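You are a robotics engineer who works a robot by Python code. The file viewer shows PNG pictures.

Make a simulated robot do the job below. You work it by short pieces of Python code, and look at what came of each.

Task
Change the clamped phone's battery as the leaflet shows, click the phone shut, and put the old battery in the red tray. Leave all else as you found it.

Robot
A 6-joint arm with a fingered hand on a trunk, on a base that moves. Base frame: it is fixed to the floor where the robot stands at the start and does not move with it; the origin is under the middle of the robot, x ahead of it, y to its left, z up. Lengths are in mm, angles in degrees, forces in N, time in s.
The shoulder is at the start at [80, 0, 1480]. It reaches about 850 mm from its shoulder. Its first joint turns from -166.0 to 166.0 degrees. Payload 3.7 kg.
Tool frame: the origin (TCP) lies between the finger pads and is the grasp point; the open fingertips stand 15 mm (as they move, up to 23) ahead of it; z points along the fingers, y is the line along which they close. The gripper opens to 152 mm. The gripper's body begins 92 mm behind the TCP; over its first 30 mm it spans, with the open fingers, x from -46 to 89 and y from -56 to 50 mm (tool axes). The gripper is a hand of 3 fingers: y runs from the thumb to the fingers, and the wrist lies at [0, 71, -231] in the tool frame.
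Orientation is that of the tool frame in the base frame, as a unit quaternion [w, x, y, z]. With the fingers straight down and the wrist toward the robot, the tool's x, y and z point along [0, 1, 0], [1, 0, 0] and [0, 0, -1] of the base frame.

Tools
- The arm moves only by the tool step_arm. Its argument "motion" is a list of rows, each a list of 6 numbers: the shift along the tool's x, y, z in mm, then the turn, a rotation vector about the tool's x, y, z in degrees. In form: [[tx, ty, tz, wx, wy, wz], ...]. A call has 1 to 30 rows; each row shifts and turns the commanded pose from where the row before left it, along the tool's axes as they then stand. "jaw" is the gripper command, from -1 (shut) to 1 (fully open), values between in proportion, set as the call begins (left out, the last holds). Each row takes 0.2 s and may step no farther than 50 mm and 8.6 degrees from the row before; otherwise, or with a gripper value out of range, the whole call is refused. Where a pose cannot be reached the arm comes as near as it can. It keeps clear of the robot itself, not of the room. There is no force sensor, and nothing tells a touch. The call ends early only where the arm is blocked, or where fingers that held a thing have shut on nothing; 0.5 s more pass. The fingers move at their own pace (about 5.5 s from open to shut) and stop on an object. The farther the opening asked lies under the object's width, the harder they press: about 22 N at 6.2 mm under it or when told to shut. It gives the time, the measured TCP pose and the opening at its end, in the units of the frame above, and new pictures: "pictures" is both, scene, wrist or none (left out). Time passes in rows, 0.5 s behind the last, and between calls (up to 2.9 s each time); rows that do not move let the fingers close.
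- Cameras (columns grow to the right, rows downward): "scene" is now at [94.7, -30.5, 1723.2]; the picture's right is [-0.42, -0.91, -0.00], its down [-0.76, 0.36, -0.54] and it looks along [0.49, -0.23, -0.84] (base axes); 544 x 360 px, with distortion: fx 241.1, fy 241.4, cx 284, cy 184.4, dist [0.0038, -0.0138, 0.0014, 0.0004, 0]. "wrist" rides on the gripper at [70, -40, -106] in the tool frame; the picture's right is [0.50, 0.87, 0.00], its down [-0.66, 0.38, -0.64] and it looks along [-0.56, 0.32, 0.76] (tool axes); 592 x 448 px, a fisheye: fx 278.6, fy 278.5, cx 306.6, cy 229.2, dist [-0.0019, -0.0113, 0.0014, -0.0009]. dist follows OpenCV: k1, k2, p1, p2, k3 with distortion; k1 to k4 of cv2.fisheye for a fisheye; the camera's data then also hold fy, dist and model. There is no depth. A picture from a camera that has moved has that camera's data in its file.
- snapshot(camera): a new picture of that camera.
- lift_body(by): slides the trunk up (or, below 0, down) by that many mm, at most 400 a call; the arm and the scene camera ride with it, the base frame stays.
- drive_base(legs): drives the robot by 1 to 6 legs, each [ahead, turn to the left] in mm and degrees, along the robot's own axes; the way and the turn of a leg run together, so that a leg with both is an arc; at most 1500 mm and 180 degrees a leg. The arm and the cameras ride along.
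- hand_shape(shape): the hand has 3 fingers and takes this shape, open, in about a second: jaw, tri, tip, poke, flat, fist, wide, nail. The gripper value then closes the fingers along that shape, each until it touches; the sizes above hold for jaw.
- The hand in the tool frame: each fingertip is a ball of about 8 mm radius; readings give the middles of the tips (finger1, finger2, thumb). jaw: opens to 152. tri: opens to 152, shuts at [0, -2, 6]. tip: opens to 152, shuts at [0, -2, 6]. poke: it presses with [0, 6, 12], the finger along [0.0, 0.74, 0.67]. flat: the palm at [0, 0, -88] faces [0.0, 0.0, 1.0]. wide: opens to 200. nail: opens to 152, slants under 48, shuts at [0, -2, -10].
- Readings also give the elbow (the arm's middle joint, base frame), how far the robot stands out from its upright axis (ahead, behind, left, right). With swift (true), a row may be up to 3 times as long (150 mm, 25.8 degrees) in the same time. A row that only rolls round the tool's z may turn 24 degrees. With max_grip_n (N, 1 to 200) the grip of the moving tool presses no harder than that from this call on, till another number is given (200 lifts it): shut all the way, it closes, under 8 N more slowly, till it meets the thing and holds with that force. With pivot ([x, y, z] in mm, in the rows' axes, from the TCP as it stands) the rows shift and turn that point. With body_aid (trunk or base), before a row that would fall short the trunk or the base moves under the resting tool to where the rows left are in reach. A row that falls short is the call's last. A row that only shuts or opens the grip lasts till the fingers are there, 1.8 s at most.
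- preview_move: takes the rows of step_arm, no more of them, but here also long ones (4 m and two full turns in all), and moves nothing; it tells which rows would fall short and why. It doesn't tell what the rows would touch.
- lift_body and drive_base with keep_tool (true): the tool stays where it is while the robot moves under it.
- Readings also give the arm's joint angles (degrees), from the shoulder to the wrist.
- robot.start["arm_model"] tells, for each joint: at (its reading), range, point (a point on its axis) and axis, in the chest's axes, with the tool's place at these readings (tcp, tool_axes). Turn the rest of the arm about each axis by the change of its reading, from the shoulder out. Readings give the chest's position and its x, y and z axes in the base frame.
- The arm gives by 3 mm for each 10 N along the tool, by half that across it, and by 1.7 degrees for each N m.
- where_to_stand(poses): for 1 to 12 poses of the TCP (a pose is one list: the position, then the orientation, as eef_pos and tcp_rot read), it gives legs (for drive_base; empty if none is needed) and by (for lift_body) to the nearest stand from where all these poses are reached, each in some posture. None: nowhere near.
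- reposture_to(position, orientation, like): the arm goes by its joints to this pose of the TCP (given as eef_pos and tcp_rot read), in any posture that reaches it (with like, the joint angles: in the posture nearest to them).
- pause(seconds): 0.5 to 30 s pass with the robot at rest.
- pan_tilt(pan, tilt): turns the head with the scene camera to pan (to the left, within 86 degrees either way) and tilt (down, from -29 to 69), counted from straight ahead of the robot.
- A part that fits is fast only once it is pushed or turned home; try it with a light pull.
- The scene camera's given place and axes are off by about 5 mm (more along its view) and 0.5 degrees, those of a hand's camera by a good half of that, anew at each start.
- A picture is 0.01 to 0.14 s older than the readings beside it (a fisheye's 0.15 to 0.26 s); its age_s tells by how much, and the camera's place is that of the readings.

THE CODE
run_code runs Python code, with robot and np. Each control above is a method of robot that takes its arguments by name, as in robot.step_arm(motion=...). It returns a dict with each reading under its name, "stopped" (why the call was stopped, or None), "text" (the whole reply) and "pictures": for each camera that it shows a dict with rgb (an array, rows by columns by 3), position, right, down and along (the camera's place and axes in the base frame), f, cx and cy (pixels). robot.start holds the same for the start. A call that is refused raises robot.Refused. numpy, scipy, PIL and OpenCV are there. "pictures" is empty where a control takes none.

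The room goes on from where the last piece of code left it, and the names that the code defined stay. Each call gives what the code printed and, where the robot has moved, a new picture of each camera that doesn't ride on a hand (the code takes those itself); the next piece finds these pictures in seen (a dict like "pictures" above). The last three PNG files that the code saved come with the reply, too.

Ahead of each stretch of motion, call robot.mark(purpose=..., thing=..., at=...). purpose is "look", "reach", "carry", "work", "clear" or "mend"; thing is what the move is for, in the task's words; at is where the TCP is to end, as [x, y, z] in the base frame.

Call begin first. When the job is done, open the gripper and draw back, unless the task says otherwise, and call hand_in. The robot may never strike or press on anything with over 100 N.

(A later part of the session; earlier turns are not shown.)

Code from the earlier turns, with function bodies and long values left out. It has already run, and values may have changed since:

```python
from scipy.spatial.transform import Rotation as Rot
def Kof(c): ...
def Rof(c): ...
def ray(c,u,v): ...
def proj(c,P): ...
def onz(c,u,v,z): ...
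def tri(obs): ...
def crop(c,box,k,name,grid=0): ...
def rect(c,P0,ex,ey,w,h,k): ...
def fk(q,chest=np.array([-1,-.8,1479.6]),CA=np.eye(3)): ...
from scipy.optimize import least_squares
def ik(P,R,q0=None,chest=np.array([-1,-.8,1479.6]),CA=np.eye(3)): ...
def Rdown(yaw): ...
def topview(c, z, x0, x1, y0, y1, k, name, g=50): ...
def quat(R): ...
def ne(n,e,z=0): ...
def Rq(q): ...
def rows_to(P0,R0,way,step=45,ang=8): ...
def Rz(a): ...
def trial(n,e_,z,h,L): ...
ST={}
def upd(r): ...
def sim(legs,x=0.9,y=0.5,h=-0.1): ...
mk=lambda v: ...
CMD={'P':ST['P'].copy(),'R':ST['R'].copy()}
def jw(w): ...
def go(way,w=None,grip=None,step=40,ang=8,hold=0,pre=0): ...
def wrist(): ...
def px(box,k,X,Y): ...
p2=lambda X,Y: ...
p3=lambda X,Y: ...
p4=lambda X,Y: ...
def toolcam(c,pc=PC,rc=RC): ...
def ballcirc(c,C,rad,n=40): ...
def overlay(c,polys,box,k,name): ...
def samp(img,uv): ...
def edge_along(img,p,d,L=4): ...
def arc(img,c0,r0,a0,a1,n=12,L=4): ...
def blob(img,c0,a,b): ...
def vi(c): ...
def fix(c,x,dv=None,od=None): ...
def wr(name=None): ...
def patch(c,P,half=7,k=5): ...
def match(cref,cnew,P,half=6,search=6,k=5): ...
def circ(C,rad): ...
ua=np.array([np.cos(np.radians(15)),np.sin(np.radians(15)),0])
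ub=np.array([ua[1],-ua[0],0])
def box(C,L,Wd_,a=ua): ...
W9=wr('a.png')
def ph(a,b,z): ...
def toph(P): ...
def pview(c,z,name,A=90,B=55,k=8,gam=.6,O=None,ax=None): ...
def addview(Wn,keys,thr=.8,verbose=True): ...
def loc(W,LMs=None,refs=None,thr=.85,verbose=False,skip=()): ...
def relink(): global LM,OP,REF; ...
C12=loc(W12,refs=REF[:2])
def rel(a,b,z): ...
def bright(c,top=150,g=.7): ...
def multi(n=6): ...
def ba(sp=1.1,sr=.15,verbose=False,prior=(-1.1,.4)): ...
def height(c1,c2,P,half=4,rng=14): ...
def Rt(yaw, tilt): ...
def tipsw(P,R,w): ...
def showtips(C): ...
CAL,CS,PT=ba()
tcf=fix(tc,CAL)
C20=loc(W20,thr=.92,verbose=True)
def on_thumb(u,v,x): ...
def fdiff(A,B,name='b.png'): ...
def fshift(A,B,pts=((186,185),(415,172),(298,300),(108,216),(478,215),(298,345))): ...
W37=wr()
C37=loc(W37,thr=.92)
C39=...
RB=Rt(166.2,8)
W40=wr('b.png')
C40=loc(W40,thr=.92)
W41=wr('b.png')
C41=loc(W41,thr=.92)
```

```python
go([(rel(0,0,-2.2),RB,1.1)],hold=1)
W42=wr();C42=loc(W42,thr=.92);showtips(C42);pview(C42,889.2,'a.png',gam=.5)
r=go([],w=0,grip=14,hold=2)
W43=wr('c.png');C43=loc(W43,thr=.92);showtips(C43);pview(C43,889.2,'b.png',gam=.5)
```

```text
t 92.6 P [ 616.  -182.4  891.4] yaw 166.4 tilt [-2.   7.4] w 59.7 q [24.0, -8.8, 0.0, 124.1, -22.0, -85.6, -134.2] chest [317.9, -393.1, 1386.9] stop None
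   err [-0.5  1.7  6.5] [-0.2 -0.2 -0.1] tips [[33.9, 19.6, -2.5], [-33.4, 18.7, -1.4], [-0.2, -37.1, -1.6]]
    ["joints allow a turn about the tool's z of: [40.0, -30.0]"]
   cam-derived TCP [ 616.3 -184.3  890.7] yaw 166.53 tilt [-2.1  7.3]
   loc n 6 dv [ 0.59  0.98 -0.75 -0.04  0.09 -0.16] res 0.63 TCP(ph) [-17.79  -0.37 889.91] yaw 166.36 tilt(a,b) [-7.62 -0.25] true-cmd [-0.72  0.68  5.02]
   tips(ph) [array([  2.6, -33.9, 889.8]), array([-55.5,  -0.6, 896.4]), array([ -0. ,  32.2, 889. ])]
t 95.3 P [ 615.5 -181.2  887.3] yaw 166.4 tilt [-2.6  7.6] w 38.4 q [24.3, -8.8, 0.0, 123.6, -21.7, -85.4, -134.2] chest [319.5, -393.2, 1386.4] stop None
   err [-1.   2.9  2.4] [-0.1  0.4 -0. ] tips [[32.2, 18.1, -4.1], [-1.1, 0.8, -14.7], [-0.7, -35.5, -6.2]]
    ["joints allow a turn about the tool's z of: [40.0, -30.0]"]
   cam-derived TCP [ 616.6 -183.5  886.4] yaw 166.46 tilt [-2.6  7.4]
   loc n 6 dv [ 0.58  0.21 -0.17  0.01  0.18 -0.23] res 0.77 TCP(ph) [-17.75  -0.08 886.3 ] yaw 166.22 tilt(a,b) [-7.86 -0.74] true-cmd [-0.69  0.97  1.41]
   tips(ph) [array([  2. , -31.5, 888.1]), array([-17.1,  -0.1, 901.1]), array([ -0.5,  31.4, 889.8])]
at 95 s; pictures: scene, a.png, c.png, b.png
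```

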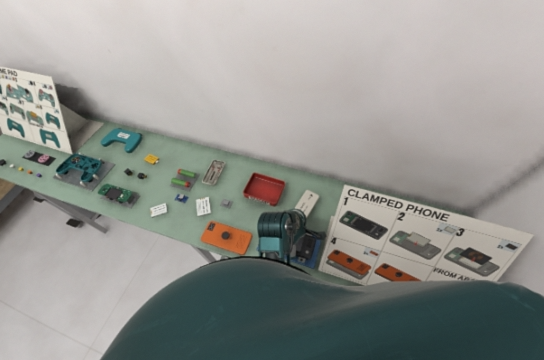

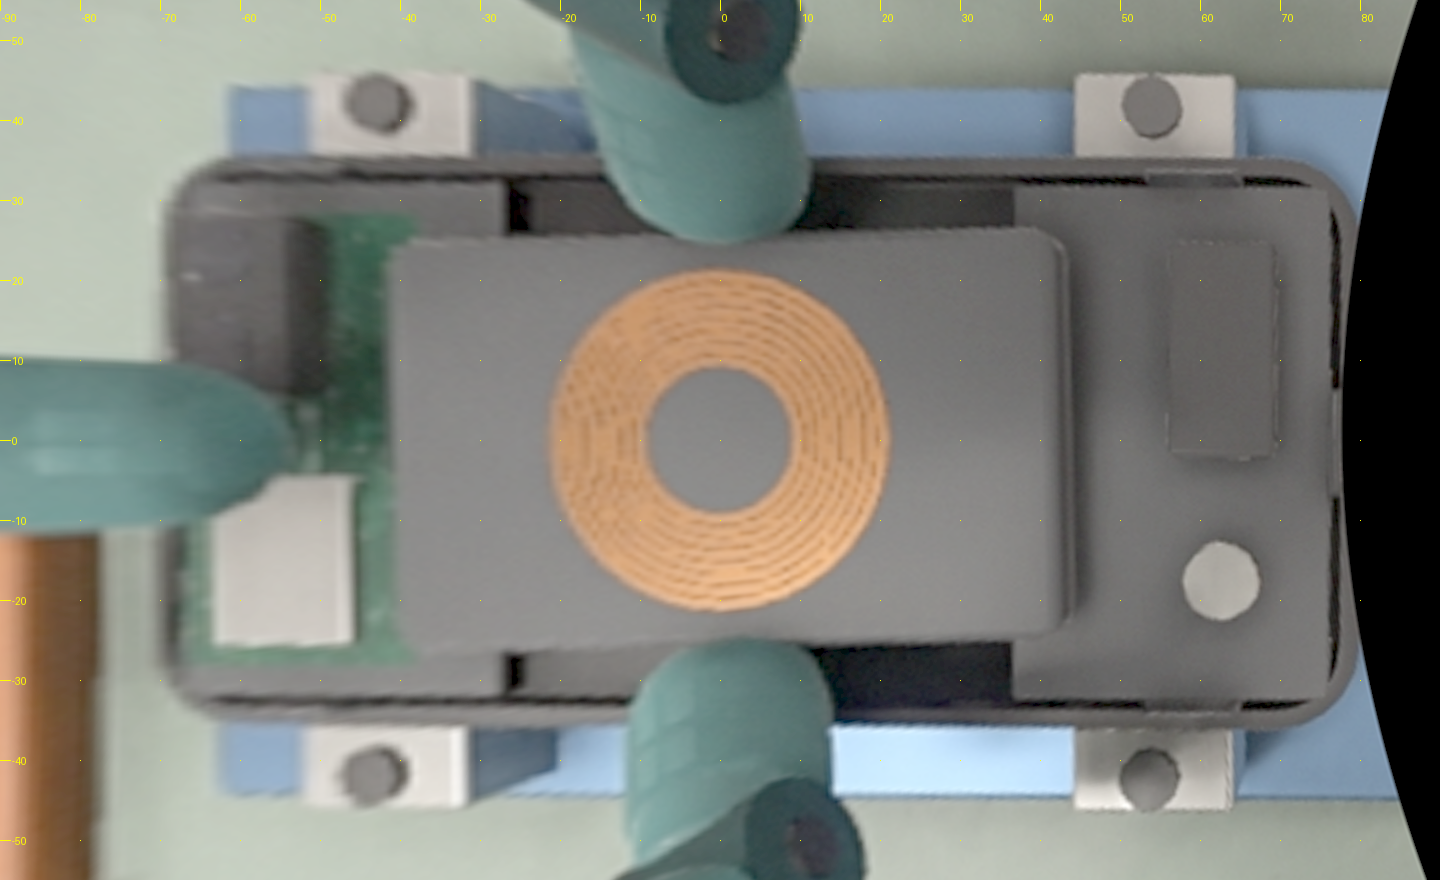

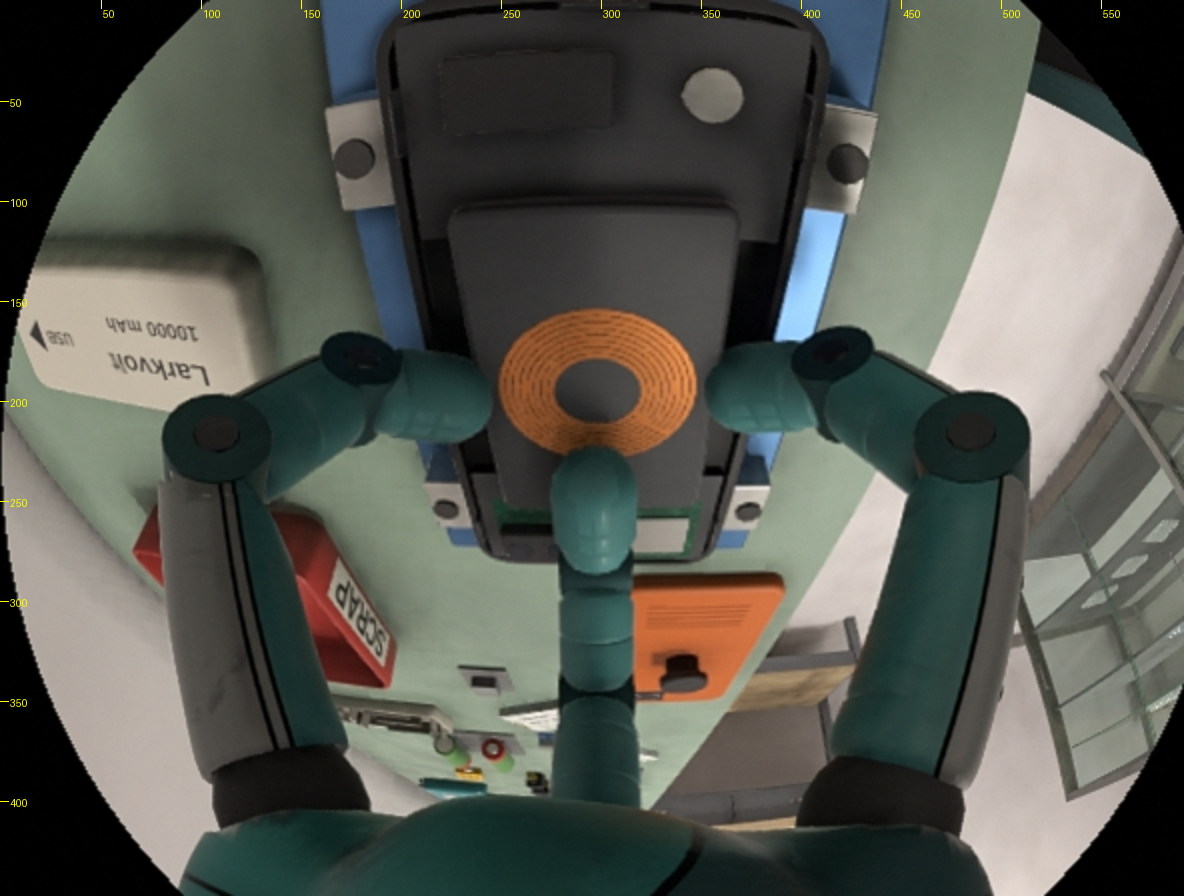

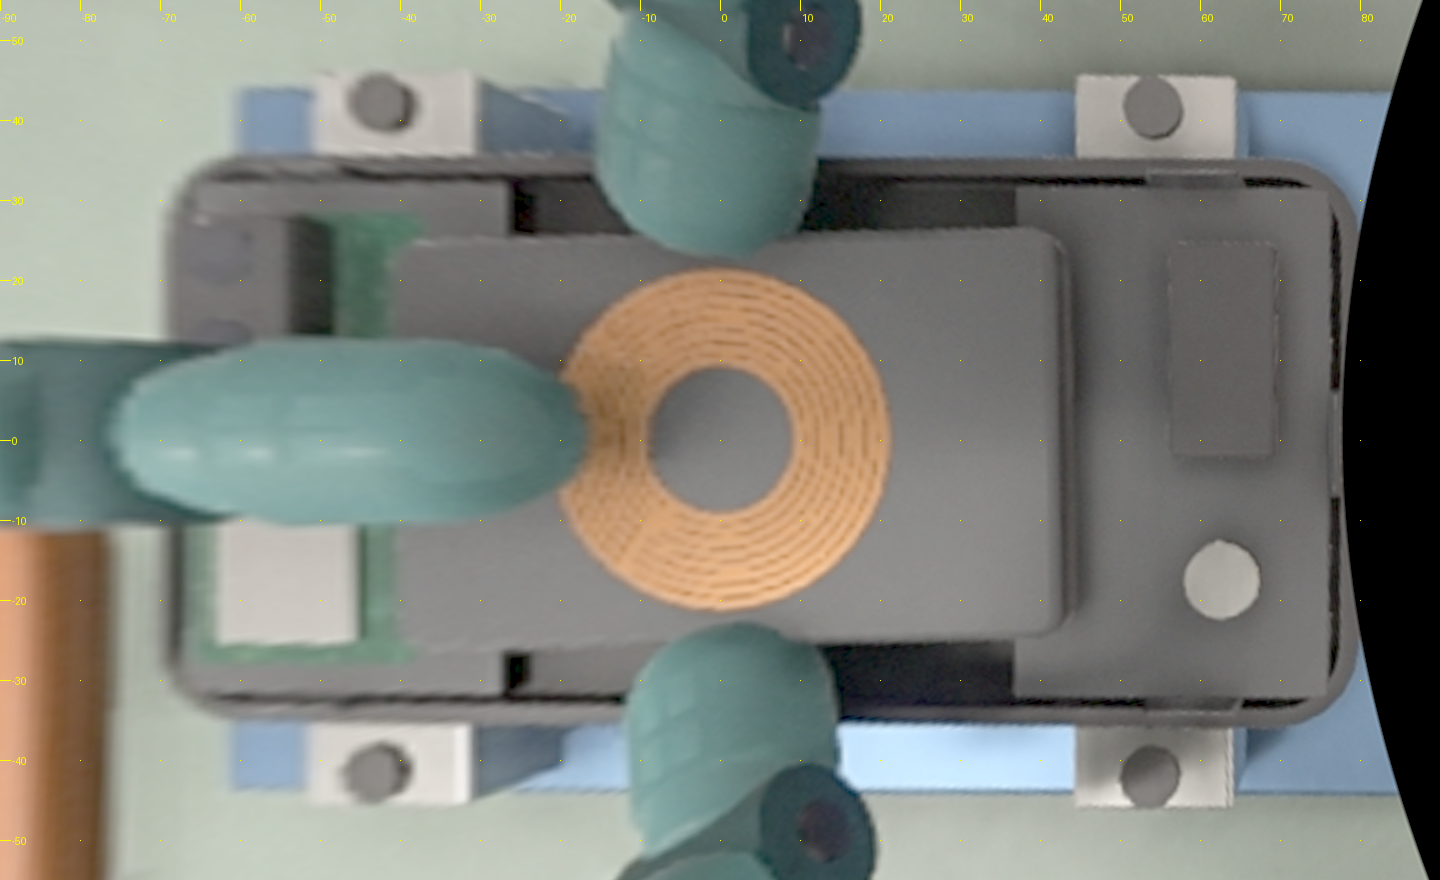

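```python
robot.mark(purpose='work',thing="pull the coil plate off its seat",at=list(map(float,rel(0,0,10))))
r=go([(rel(0,0,10),RB,5)],hold=1)
W44=wr('c.png');C44=loc(W44,thr=.92);showtips(C44);pview(C44,889.2+C44['P'][2]-C43['P'][2],'b.png',gam=.5)
```

```text
t 96.4 P [ 616.8 -182.   895.7] yaw 166.2 tilt [-2.4  7.7] w 38.8 q [24.4, -8.4, 0.0, 125.2, -21.4, -86.9, -134.8] chest [320.1, -391.6, 1384.6] stop None
   err [0.3 2.1 0.8] [ 0.   0.2 -0.2] tips [[32.2, 18.5, -3.2], [-3.0, 1.8, -12.5], [0.6, -33.3, -8.2]]
    ["joints allow a turn about the tool's z of: [40.0, -30.0]"]
   cam-derived TCP [ 617.2 -182.1  895.7] yaw 166.47 tilt [-2.6  7.7]
   loc n 7 dv [-0.36 -0.63 -0.65 -0.17  0.06 -0.23] res 0.58 TCP(ph) [-18.13  -0.13 894.84] yaw 166.22 tilt(a,b) [-7.99 -0.59] true-cmd [-1.07  0.92 -0.05]
   tips(ph) [array([  1.3, -31.9, 895.7]), array([-19.8,  -0.1, 907.7]), array([ -0.5,  28.8, 900.3])]
at 96 s; pictures: scene, c.png, b.png
```

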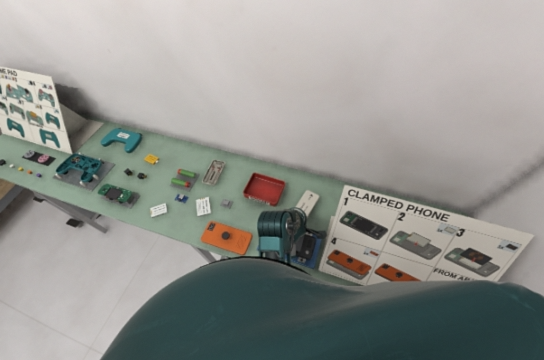

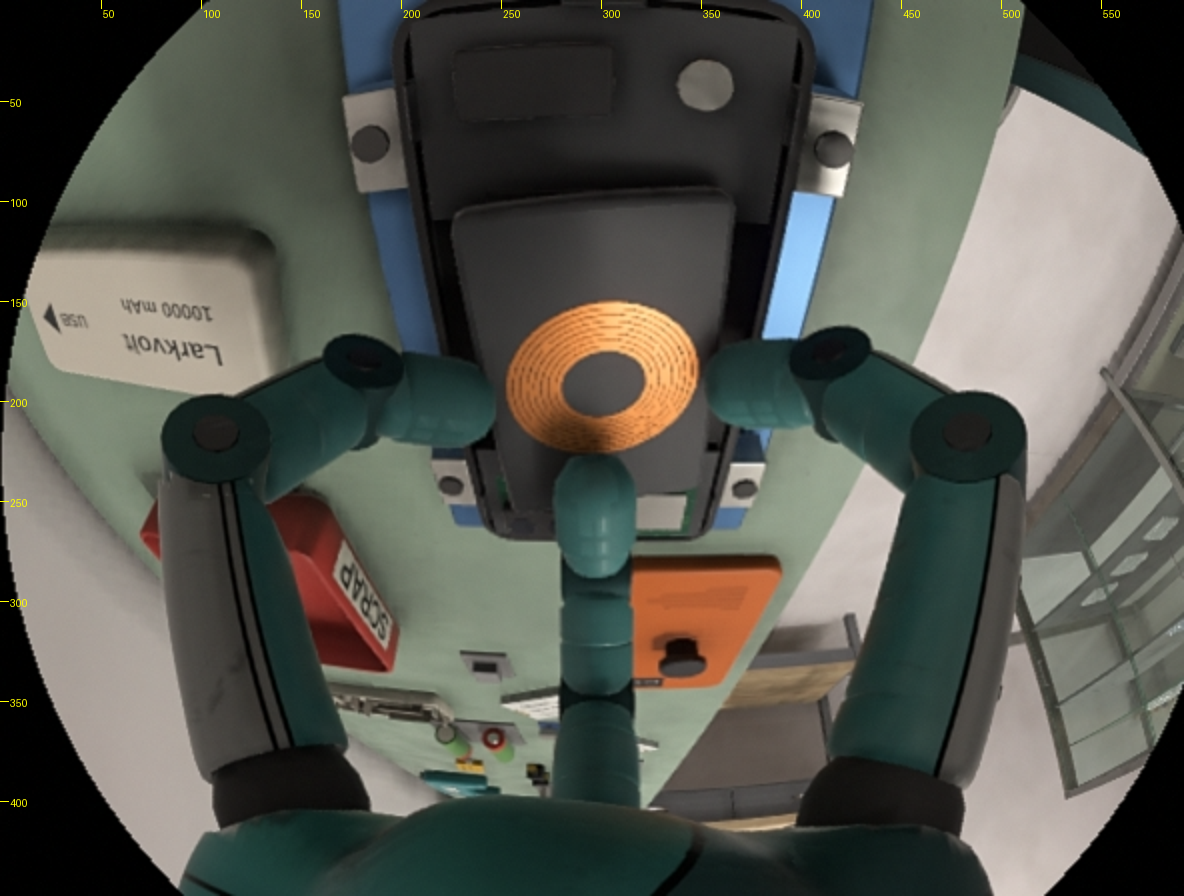

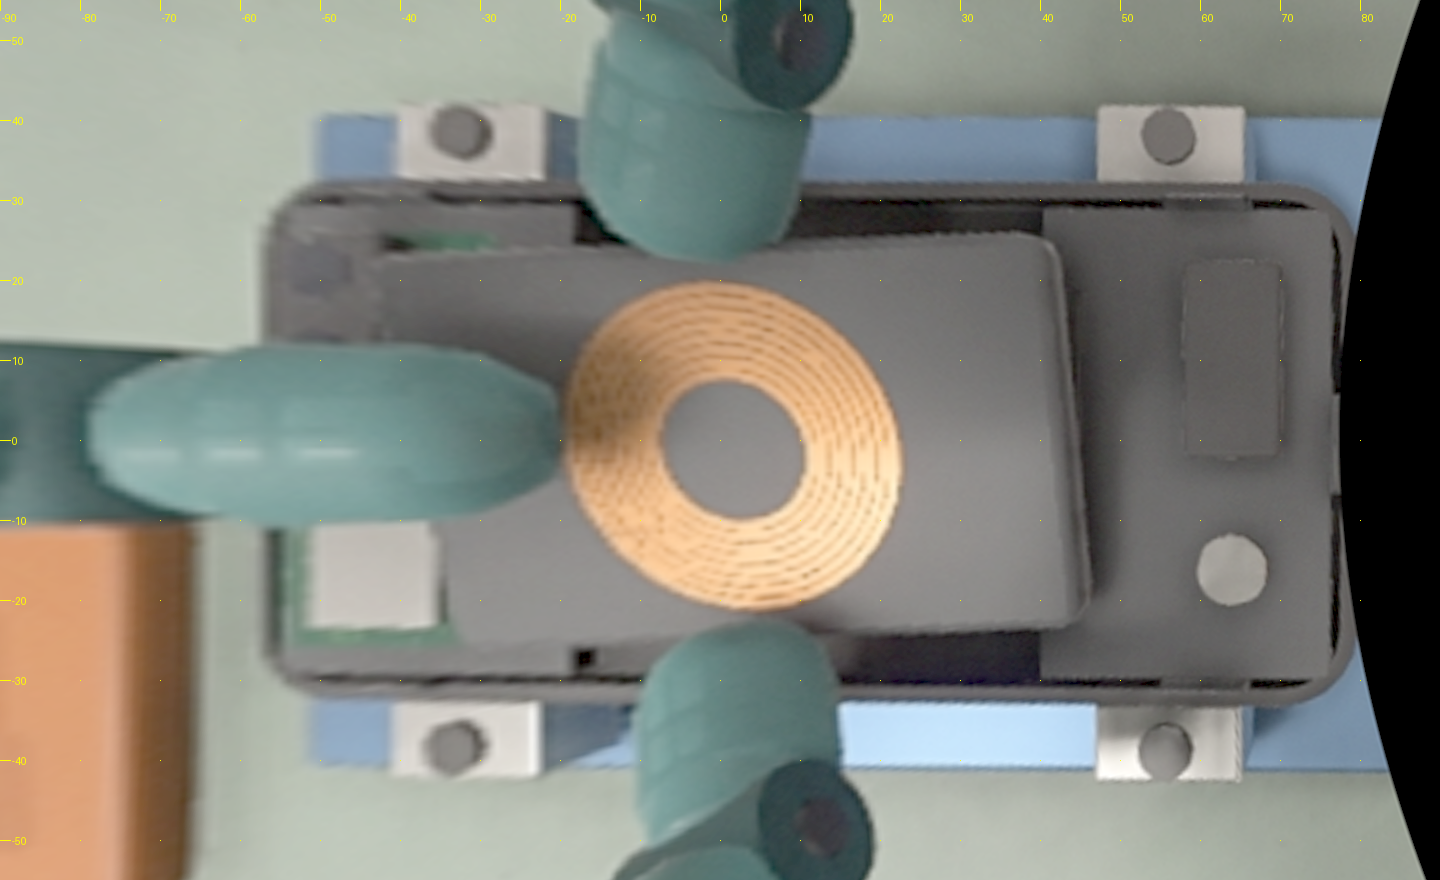

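```python
from scipy.ndimage import gaussian_filter1d
def fit_edges(c,segs,x0,L=3,iters=4,prior=None,minG=.15,excl=None):
    # segs: list of (local points Nx3, local normals Nx3, channel weights, sign); x: position (phone frame) + rotation vector in degrees
    B=np.stack([ub,ua,[0,0,1.]],1);img=c['rgb'].astype(float)
    def W(x,p): return ph(*x[:3])+(B@Rot.from_rotvec(np.radians(x[3:6])).as_matrix()@p.T).T
    x=np.array(x0,float)
    for it in range(iters):
        ob=[];l=L if it<2 else min(L,1.5)
        for pts,nr,cw,sg in segs:
            t=np.arange(-l,l+.01,.05)
            for p_,n_ in zip(pts,nr):
                uv=proj(c,W(x,p_+t[:,None]*n_));col=samp(img,uv)
                if excl is not None and excl(col,uv): continue
                g=gaussian_filter1d(col@np.array(cw),5,order=1);g=g*sg if sg else np.abs(g);i=g.argmax()
                if g[i]>minG and 0<i<len(t)-1:
                    tg=proj(c,W(x,np.array([p_+t[i]*n_+.5*np.cross([0,0,1.],n_)])))[0]-uv[i];tg/=np.linalg.norm(tg)
                    ob.append((p_,uv[i],np.array([-tg[1],tg[0]])))
        P_=np.array([o[0] for o in ob]);U=np.array([o[1] for o in ob]);N=np.array([o[2] for o in ob])
        pr=np.array([20,20,20,20,20,20.]) if prior is None else np.array(prior,float)
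        s=least_squares(lambda y:np.r_[((proj(c,W(y,P_))-U)*N).sum(1)/.3,(y-x0)/pr],x,loss='cauchy',f_scale=2);x=s.x
    with np.printoptions(precision=2): print('   fit',x,'n',len(ob),'med px',np.median(np.abs(s.fun[:-6]))*.3)
    return x,W,U
def ring(rad,z=0,n=48): 
    t=np.linspace(0,2*np.pi,n,endpoint=False);N=np.stack([np.cos(t),np.sin(t),0*t],1);return N*rad+[0,0,z],N
def seg(p0,p1,nr,n=12): return np.linspace(p0,p1,n),np.tile(np.array(nr,float),(n,1))
teal=lambda col,uv:((col[:,1]-col[:,0])>14).any() and ((col[:,2]-col[:,0])>12).any()
COIL=[ring(21.3)+([1,0,-1],-1),ring(9.2)+([1,0,-1],1)]
PL=COIL+[seg([12,25.2,0],[36,25.2,0],[0,1,0])+([.33,.33,.33],-1),seg([14,-25.2,0],[34,-25.2,0],[0,-1,0])+([.33,.33,.33],-1)]
def outl(L,Wd_,z=0): 
    P=np.array([[L/2,Wd_/2,z],[L/2,-Wd_/2,z],[-L/2,-Wd_/2,z],[-L/2,Wd_/2,z],[L/2,Wd_/2,z]]);return np.concatenate([np.linspace(P[i],P[i+1],10) for i in range(4)])
for C in (C12,C20,C39,C43): x,Wf,U=fit_edges(C,PL,[0,0,889.2,0,0,0],excl=teal)
x,Wf,U=fit_edges(C44,PL,[0,-1,896,8,0,2],excl=teal)
overlay(bright(C44),[proj(C44,Wf(x,outl(83,50.4))),proj(C44,Wf(x,ring(21.3)[0]))],(190,70,410,280),6,'a.png')
```

```text
fit [ -0.31  -0.38 885.55   0.16  -0.77   1.83] n 120 med px 0.09721174542568636
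   fit [  0.52   0.49 891.4    0.14  -1.67   0.37] n 120 med px 0.19597132571832937
   fit [  0.51  -0.02 890.2    0.01  -1.78   1.34] n 118 med px 0.1936570103910011
   fit [  0.67   0.04 889.99  -0.07  -1.45   1.13] n 116 med px 0.17537891216995735
   fit [  0.16  -1.4  895.97   8.92  -0.79   2.61] n 120 med px 0.2080010611630016
at 96 s; pictures: a.png
```

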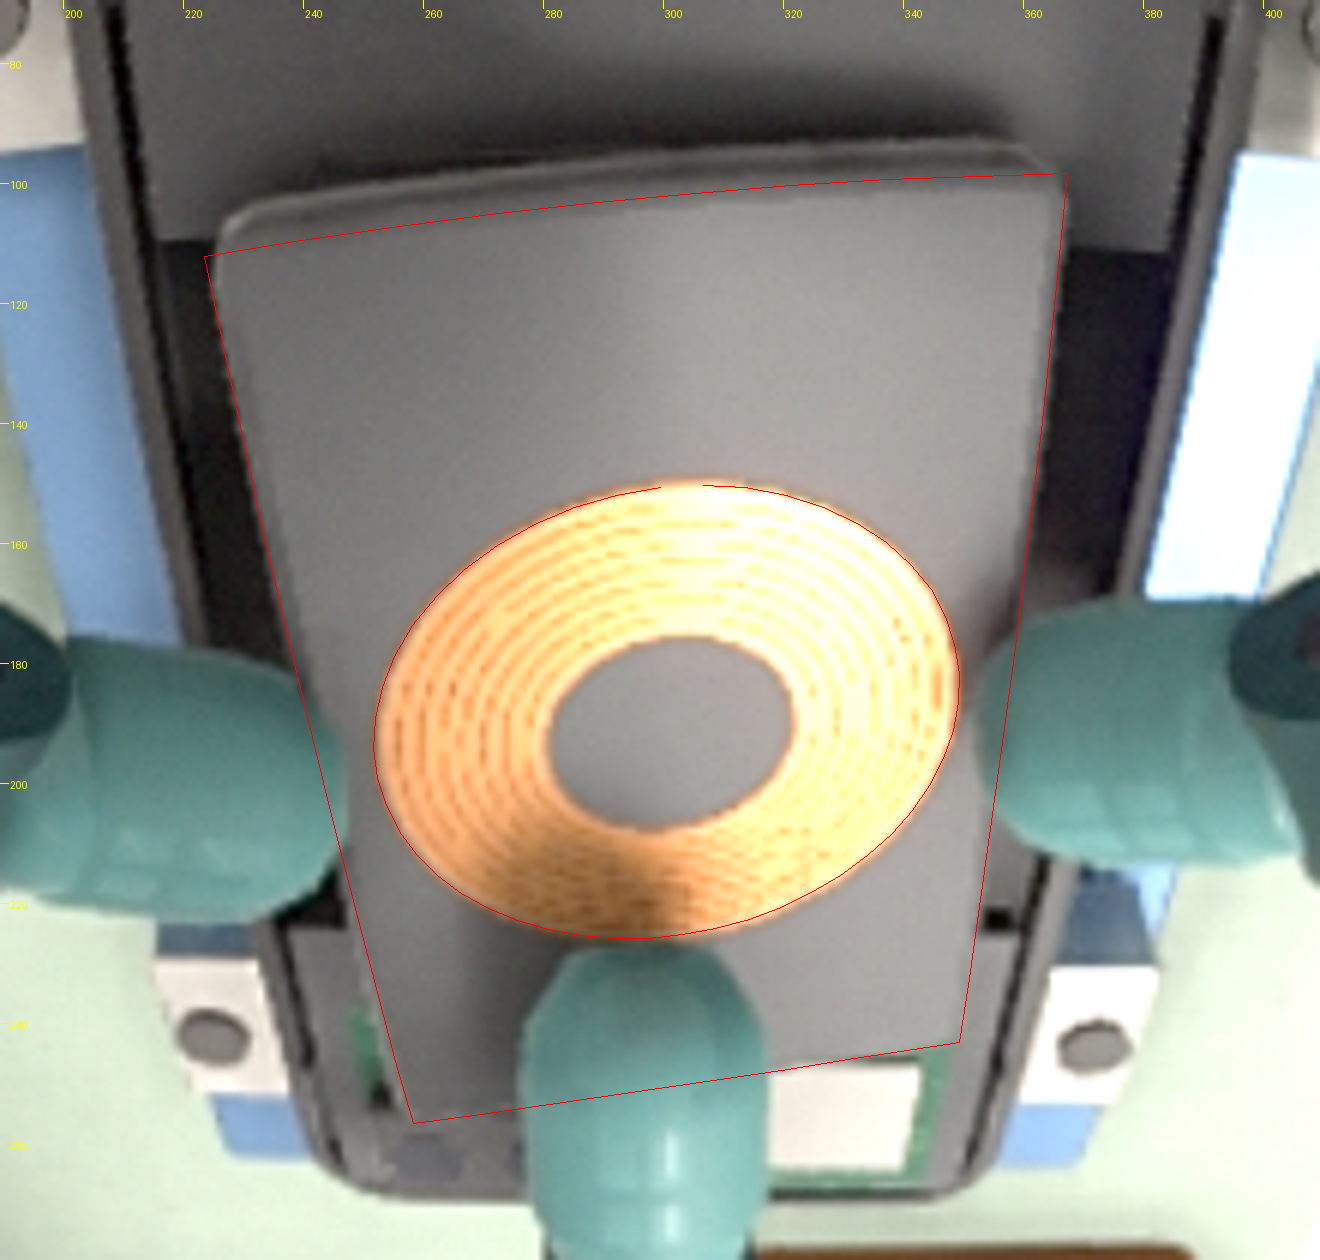

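```python
robot.mark(purpose='carry',thing="the coil plate, out of the phone",at=list(map(float,rel(0,0,12))))
r=go([(rel(0,0,12),RB,6)],hold=1)
W45=wr('c.png');C45=loc(W45,thr=.92);showtips(C45)
x,Wf,U=fit_edges(C45,PL,[0,-1.4,908,9,0,2.6],excl=teal,L=4)
overlay(bright(C45),[proj(C45,Wf(x,outl(83,50.4))),proj(C45,Wf(x,ring(21.3)[0]))],(190,70,410,280),6,'a.png')
```

```text
t 97.5 P [ 616.3 -182.8  906.5] yaw 166.2 tilt [-2.4  7.7] w 37.9 q [24.5, -7.8, 0.0, 127.1, -21.4, -89.3, -135.8] chest [319.8, -391.8, 1384.6] stop None
   err [-0.2  1.3 -0.4] [ 0.   0.2 -0.2] tips [[31.9, 17.4, -3.9], [2.8, -2.4, -17.6], [0.6, -33.3, -8.2]]
    ["joints allow a turn about the tool's z of: [40.0, -30.0]"]
   cam-derived TCP [ 617.1 -182.7  906.5] yaw 166.44 tilt [-2.5  7.6]
   loc n 6 dv [-0.07 -0.47 -0.61 -0.01  0.09 -0.18] res 0.97 TCP(ph) [-17.89  -0.07 905.88] yaw 166.25 tilt(a,b) [-7.99 -0.49] true-cmd [-0.83  0.98 -1.01]
   tips(ph) [array([  1.9, -30.7, 907.3]), array([-11.9,   0.8, 922.8]), array([ -0.3,  28.8, 911.4])]
   fit [ -0.61  -0.52 906.35   7.91   1.15   3.2 ] n 115 med px 0.1095298447774692
at 97 s; pictures: scene, c.png, a.png
```

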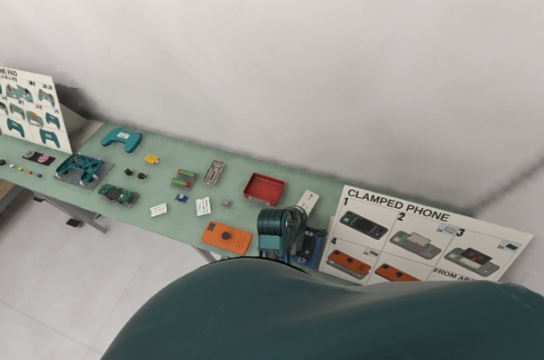

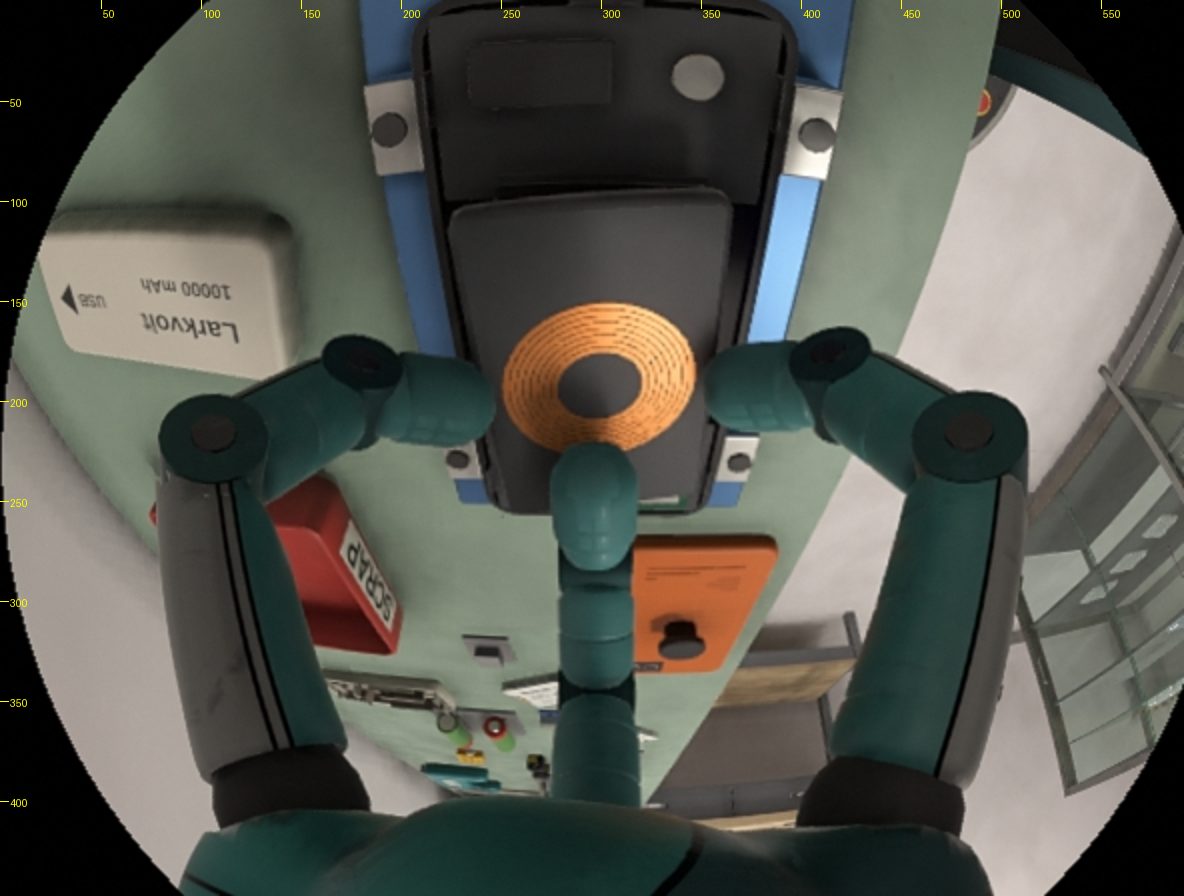

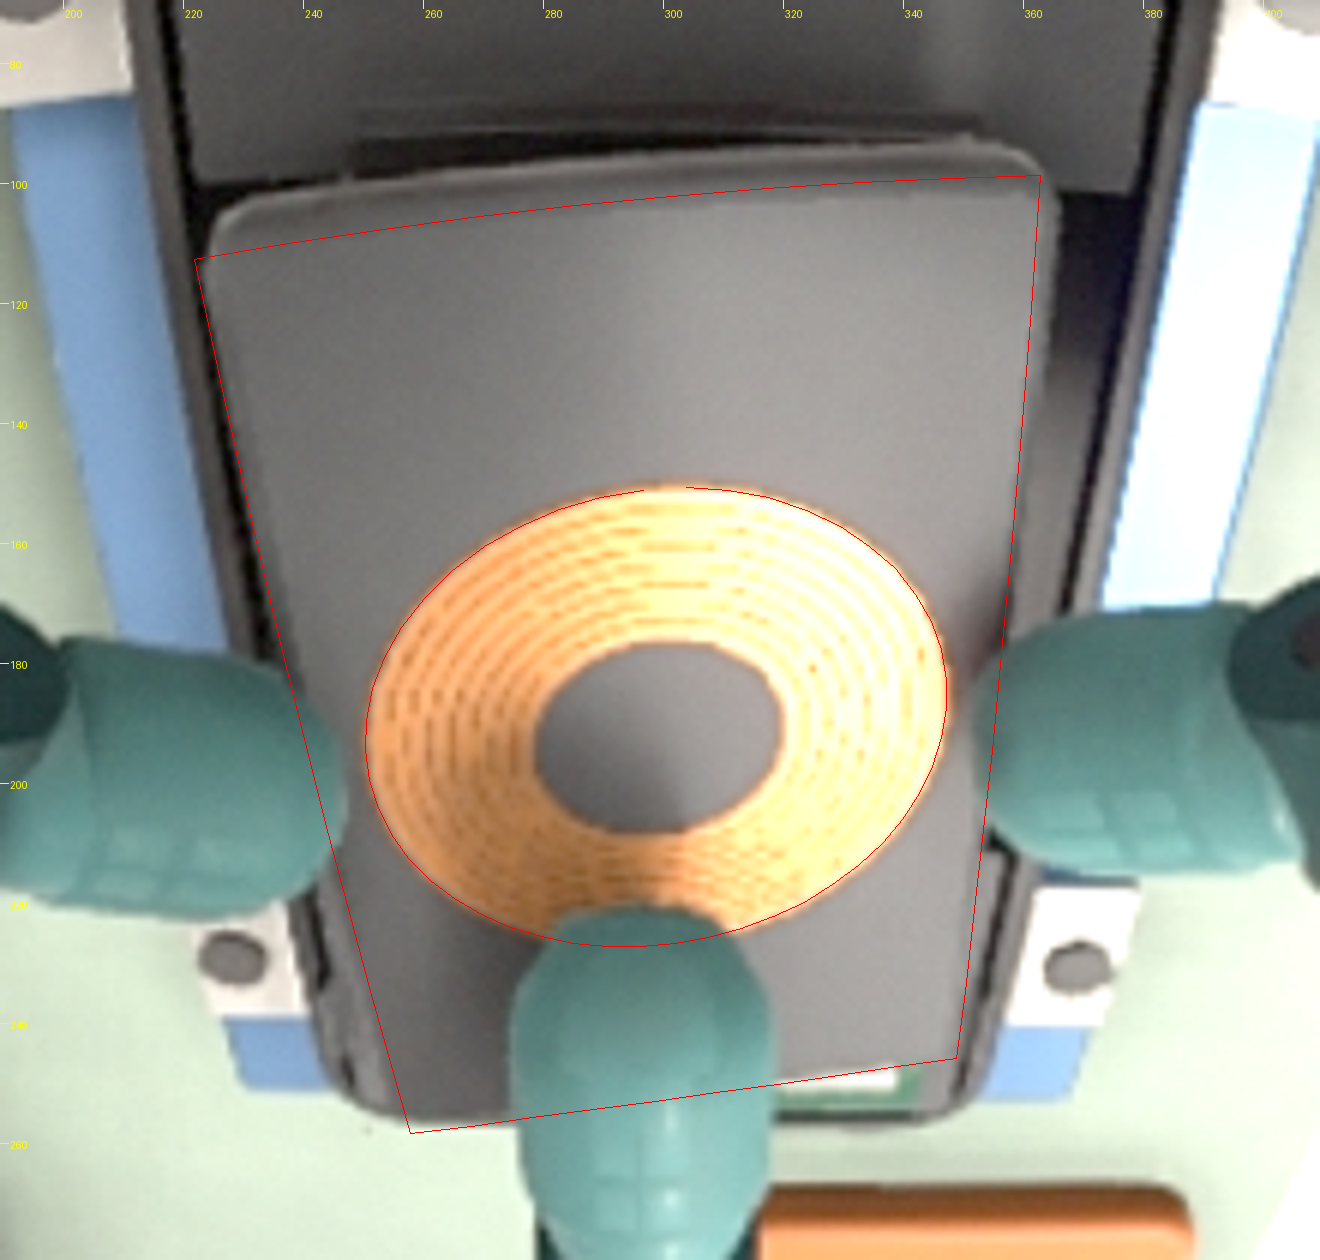

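```python
C9=fix(W9,CAL)
KN=[ring(12.8,n=36)+([1,0,-1],1)]
def knobc(c,c0,a,b): return blob(c['rgb'],c0,a,b)[0]
for z in (882,884,886): print(z,onz(C9,292.5,182,z),onz(CS[7],262.5,289.5,z),onz(CS[8],248,325,z))
pview(C9,869.5,'a.png',O=[523,-16],gam=1)
KB=onz(C9,292.5,182,884);print(toph(KB))
def rotA(a,b,z): return Rot.from_rotvec(np.radians(a*ub+b*ua+np.array([0,0,z]))).as_matrix()
def place(Cnow,xnow,Ptarget,rot=(0,0,0),frac=1):
    # commanded pose that takes the held part from xnow to Ptarget, level
    Q=rotA(*rot)@rotA(*(np.array(xnow[3:6])*frac)).T
    Pt=np.array(Ptarget)+Q@(Cnow['P']-ph(*xnow[:3]))
    return Pt+(CMD['P']-Cnow['P']),Q@CMD['R']
xP=np.array([-.4,-.6,905.8,8,1,1.5])
Pk,Rk=place(C45,xP,KB+[0,0,4.5])
print(Pk,toph(Pk))
print(robot.preview_move(motion=rows_to(CMD['P'],CMD['R'],[(Pk+[0,0,25],Rk),(Pk,Rk)]))['text'])
CH=np.array([319.5,-392.7,1385.5]);CA=Rz(57.7)
print(ik(Pk+[0,0,25],Rk,ST['r']['joint angles'],CH,CA))
```

```text
882 [523.3 -12.9 882. ] [527.8 -18.1 882. ] [525.7 -15.4 882. ]
884 [524.  -13.9 884. ] [529.3 -20.3 884. ] [527.6 -18.5 884. ]
886 [524.8 -14.8 886. ] [530.7 -22.6 886. ] [529.5 -21.6 886. ]
[-205.4  -46.3  884. ]
[519.7   2.2 889.2] [-222.1  -46.3  889.2]
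every row is in reach
fingertips at the last pose, as now bent (base frame): [[495.0, -22.0, 897.0], [524.0, -1.0, 908.0], [554.0, -5.0, 893.0]]
(array([ -10.8,   11.9,    0. ,  106.8,  -31.4, -110.4, -108.2]), np.float64(2.1737383938932505e-13))
at 97 s; pictures: scene, a.png
```

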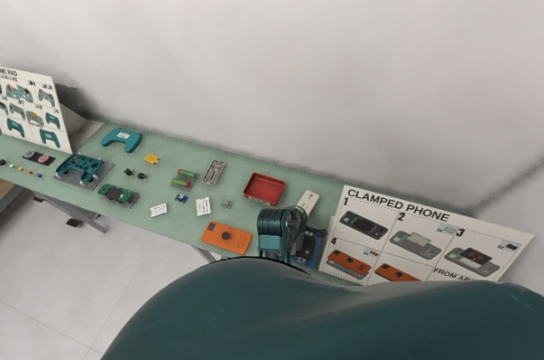

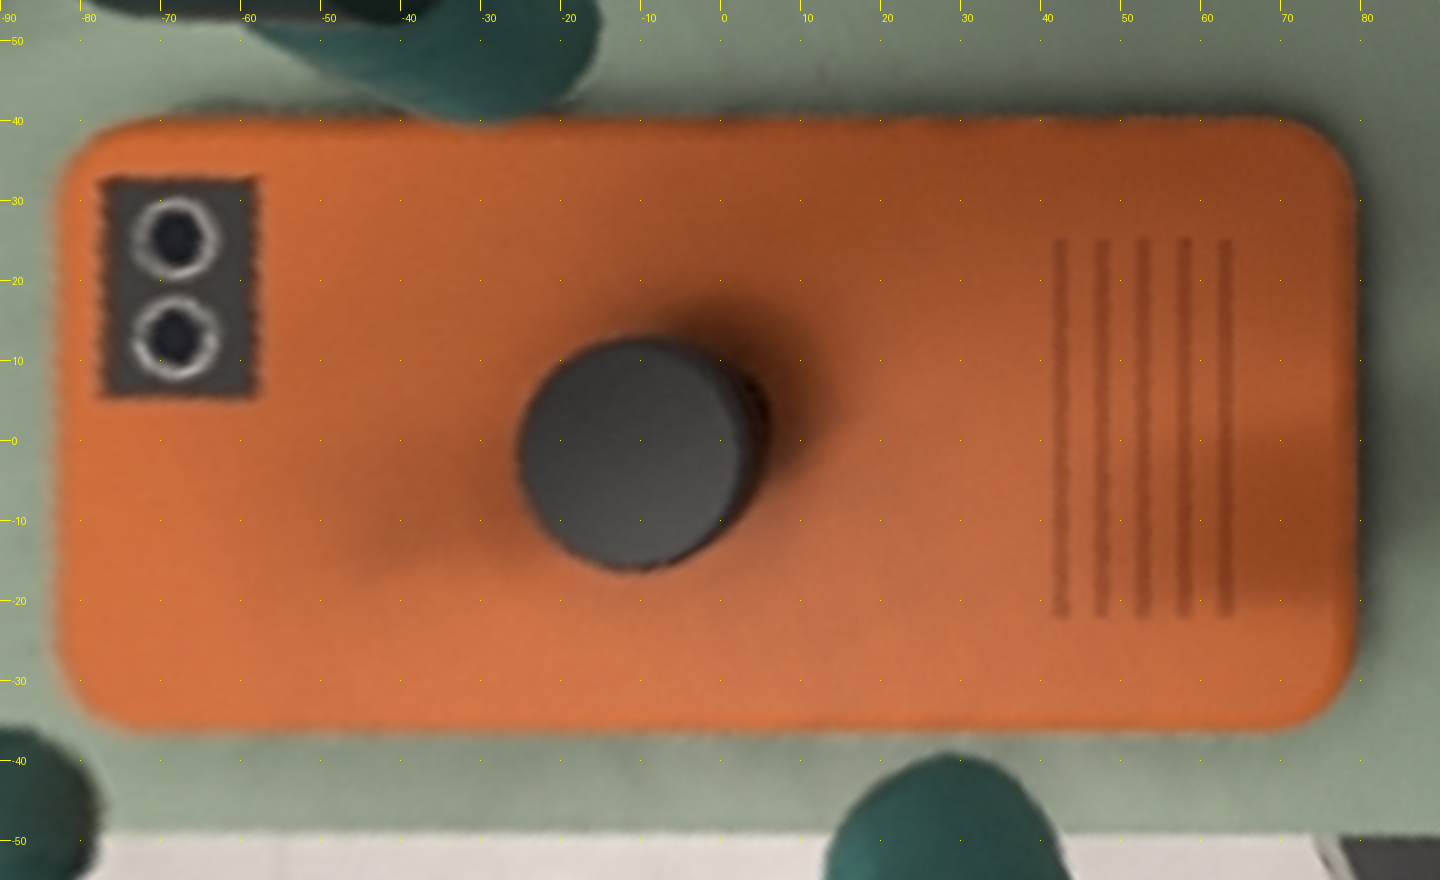

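```python
KB=np.array([524.6,-15.2,884.])
Pk,Rk=place(C45,xP,KB+[0,0,4.5],frac=.6)
robot.mark(purpose='carry',thing="the coil plate, to rest on the cover's knob",at=list(map(float,Pk)))
r=go([(rel(-10,-2,4),RB,11),(Pk+[0,0,22]+12*ub,Rk,28),(Pk+[0,0,14],Rk,8),(Pk+[0,0,6],Rk,4)],hold=1)
W46=wr('c.png')
def plain(W):
    c=fix(W,CAL);R=Rof(c)@Rof(tcf).T;c['R']=R;c['P']=c['position']-R@tcf['position'];return c
Bph=np.stack([ub,ua,[0,0,1.]],1)
def carry(Cold,xold,Cnew):
    Q=Cnew['R']@Cold['R'].T;P=Cnew['P']+Q@(ph(*xold[:3])-Cold['P'])
    Rn=Bph.T@Q@Bph@Rot.from_rotvec(np.radians(xold[3:6])).as_matrix()
    return np.r_[toph(P),np.degrees(Rot.from_matrix(Rn).as_rotvec())]
C46=plain(W46);x0=carry(C45,x,C46);print(x0,toph(KB))
x46,Wf,U=fit_edges(C46,PL,x0,excl=teal,L=4)
s=robot.snapshot(camera='scene')['pictures']['scene'];crop(s,(170,160,340,290),8,'b.png',20)
```

```text
t 100.6 P [520.3   2.8 898.2] yaw 165.5 tilt [-7.1  5.9] w 37.9 q [-11.9, 9.8, 0.0, 105.6, -32.3, -105.7, -105.7] chest [319.7, -391.7, 1384.6] stop None
   err [0.2 2.  2.8] [0.  0.6 0.2] tips [[31.5, 18.3, -3.9], [2.8, -2.4, -17.6], [0.0, -34.8, -7.1]]
    ["joints allow a turn about the tool's z of: [10.0, -70.0]"]
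   cam-derived TCP [521.8   4.  897.1] yaw 165.50 tilt [-7.2  5.9]
[-206.   -44.3  897.7    2.9    0.8    2.7] [-204.   -46.1  884. ]
   fit [-207.14  -44.22  896.33    2.47    2.51    1.09] n 113 med px 0.20896002596977736
at 101 s; pictures: scene, c.png, b.png
```

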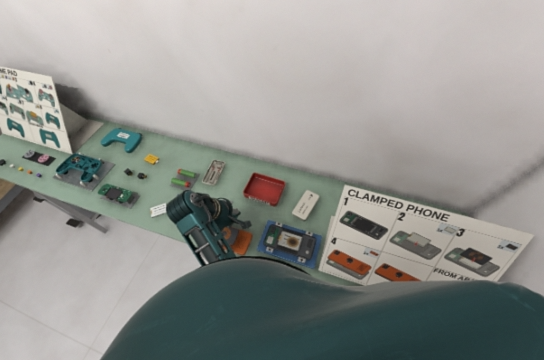

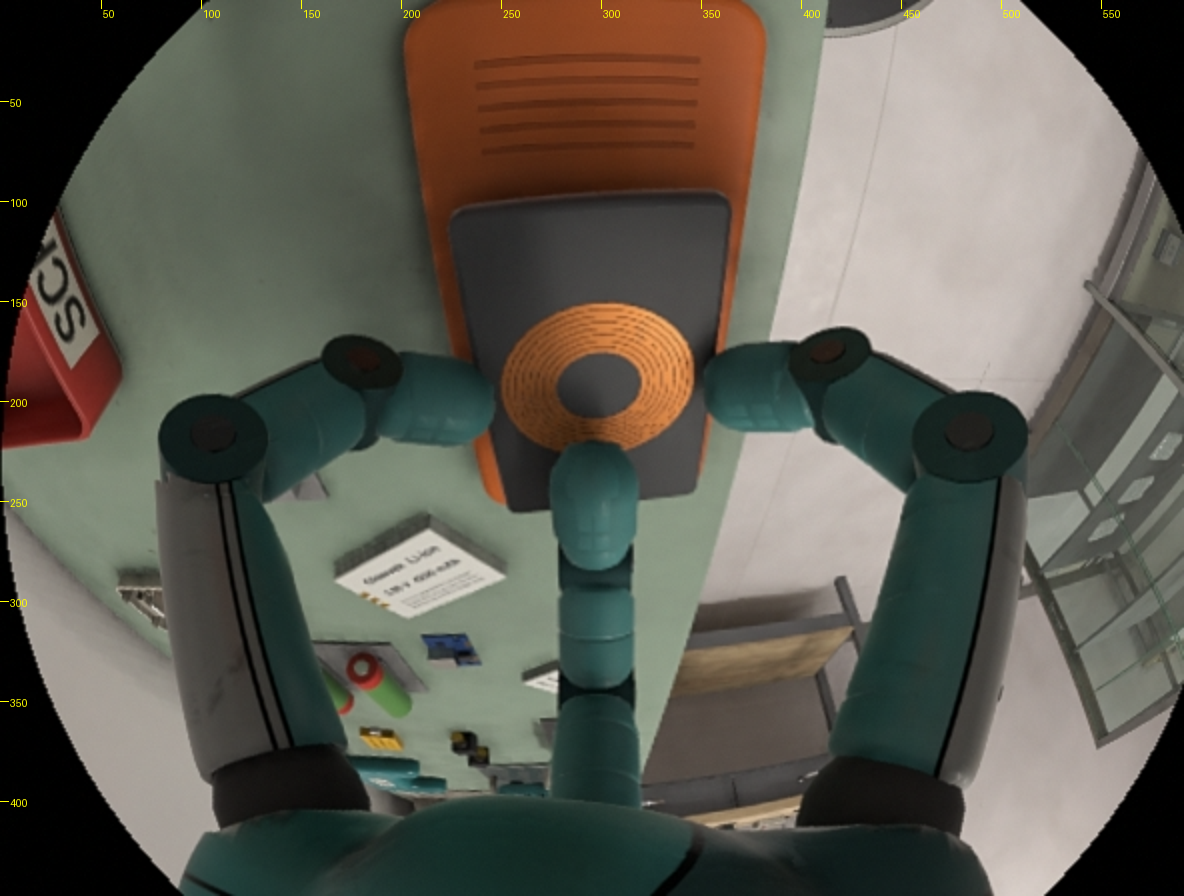

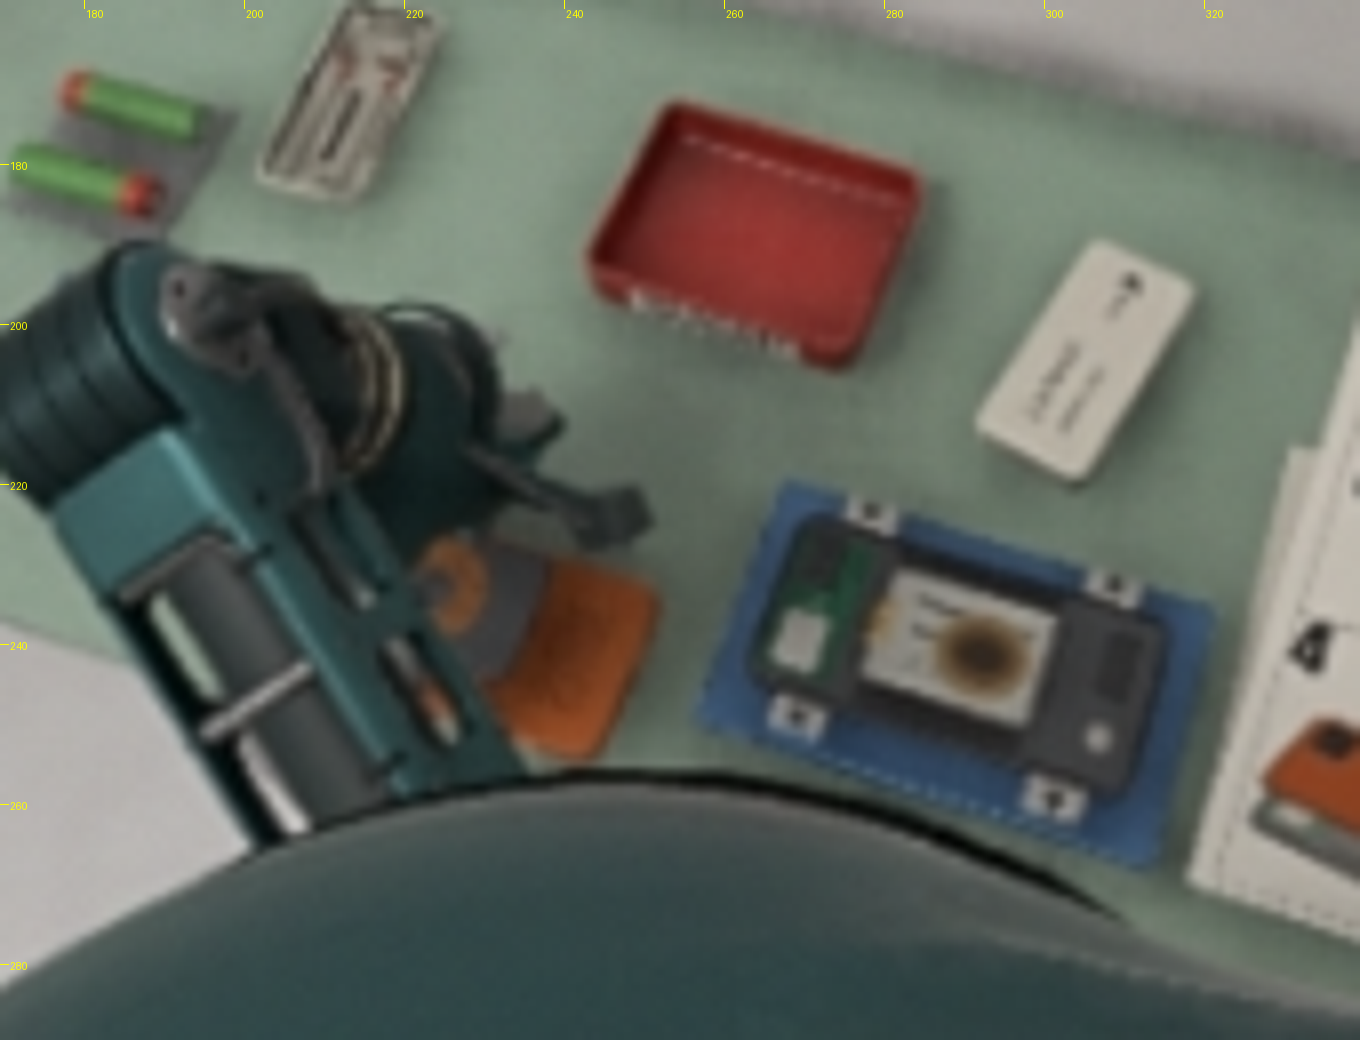

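```python
pview(C46,869.5,'a.png',O=KB,gam=.8)
pview(CS[5],892.2,'b.png',gam=.8)
print({k:toph(PT[k]) for k in ('knob','lens1','lens2','camA','camC','l1','l2','l3')})
```

```text
{'knob': array([ -0.1,  -0.1, 906. ]), 'lens1': array([-63.3,  23.3, 892.3]), 'lens2': array([-63.2,  11.1, 892.4]), 'camA': array([-53.9,  30.5, 892.1]), 'camC': array([-72.6,   3.5, 892.1]), 'l1': array([ 64. ,  22.9, 890.1]), 'l2': array([ 64.3, -23.5, 892.3]), 'l3': array([ 44. ,  23.1, 891.6])}
at 101 s; pictures: a.png, b.png
```

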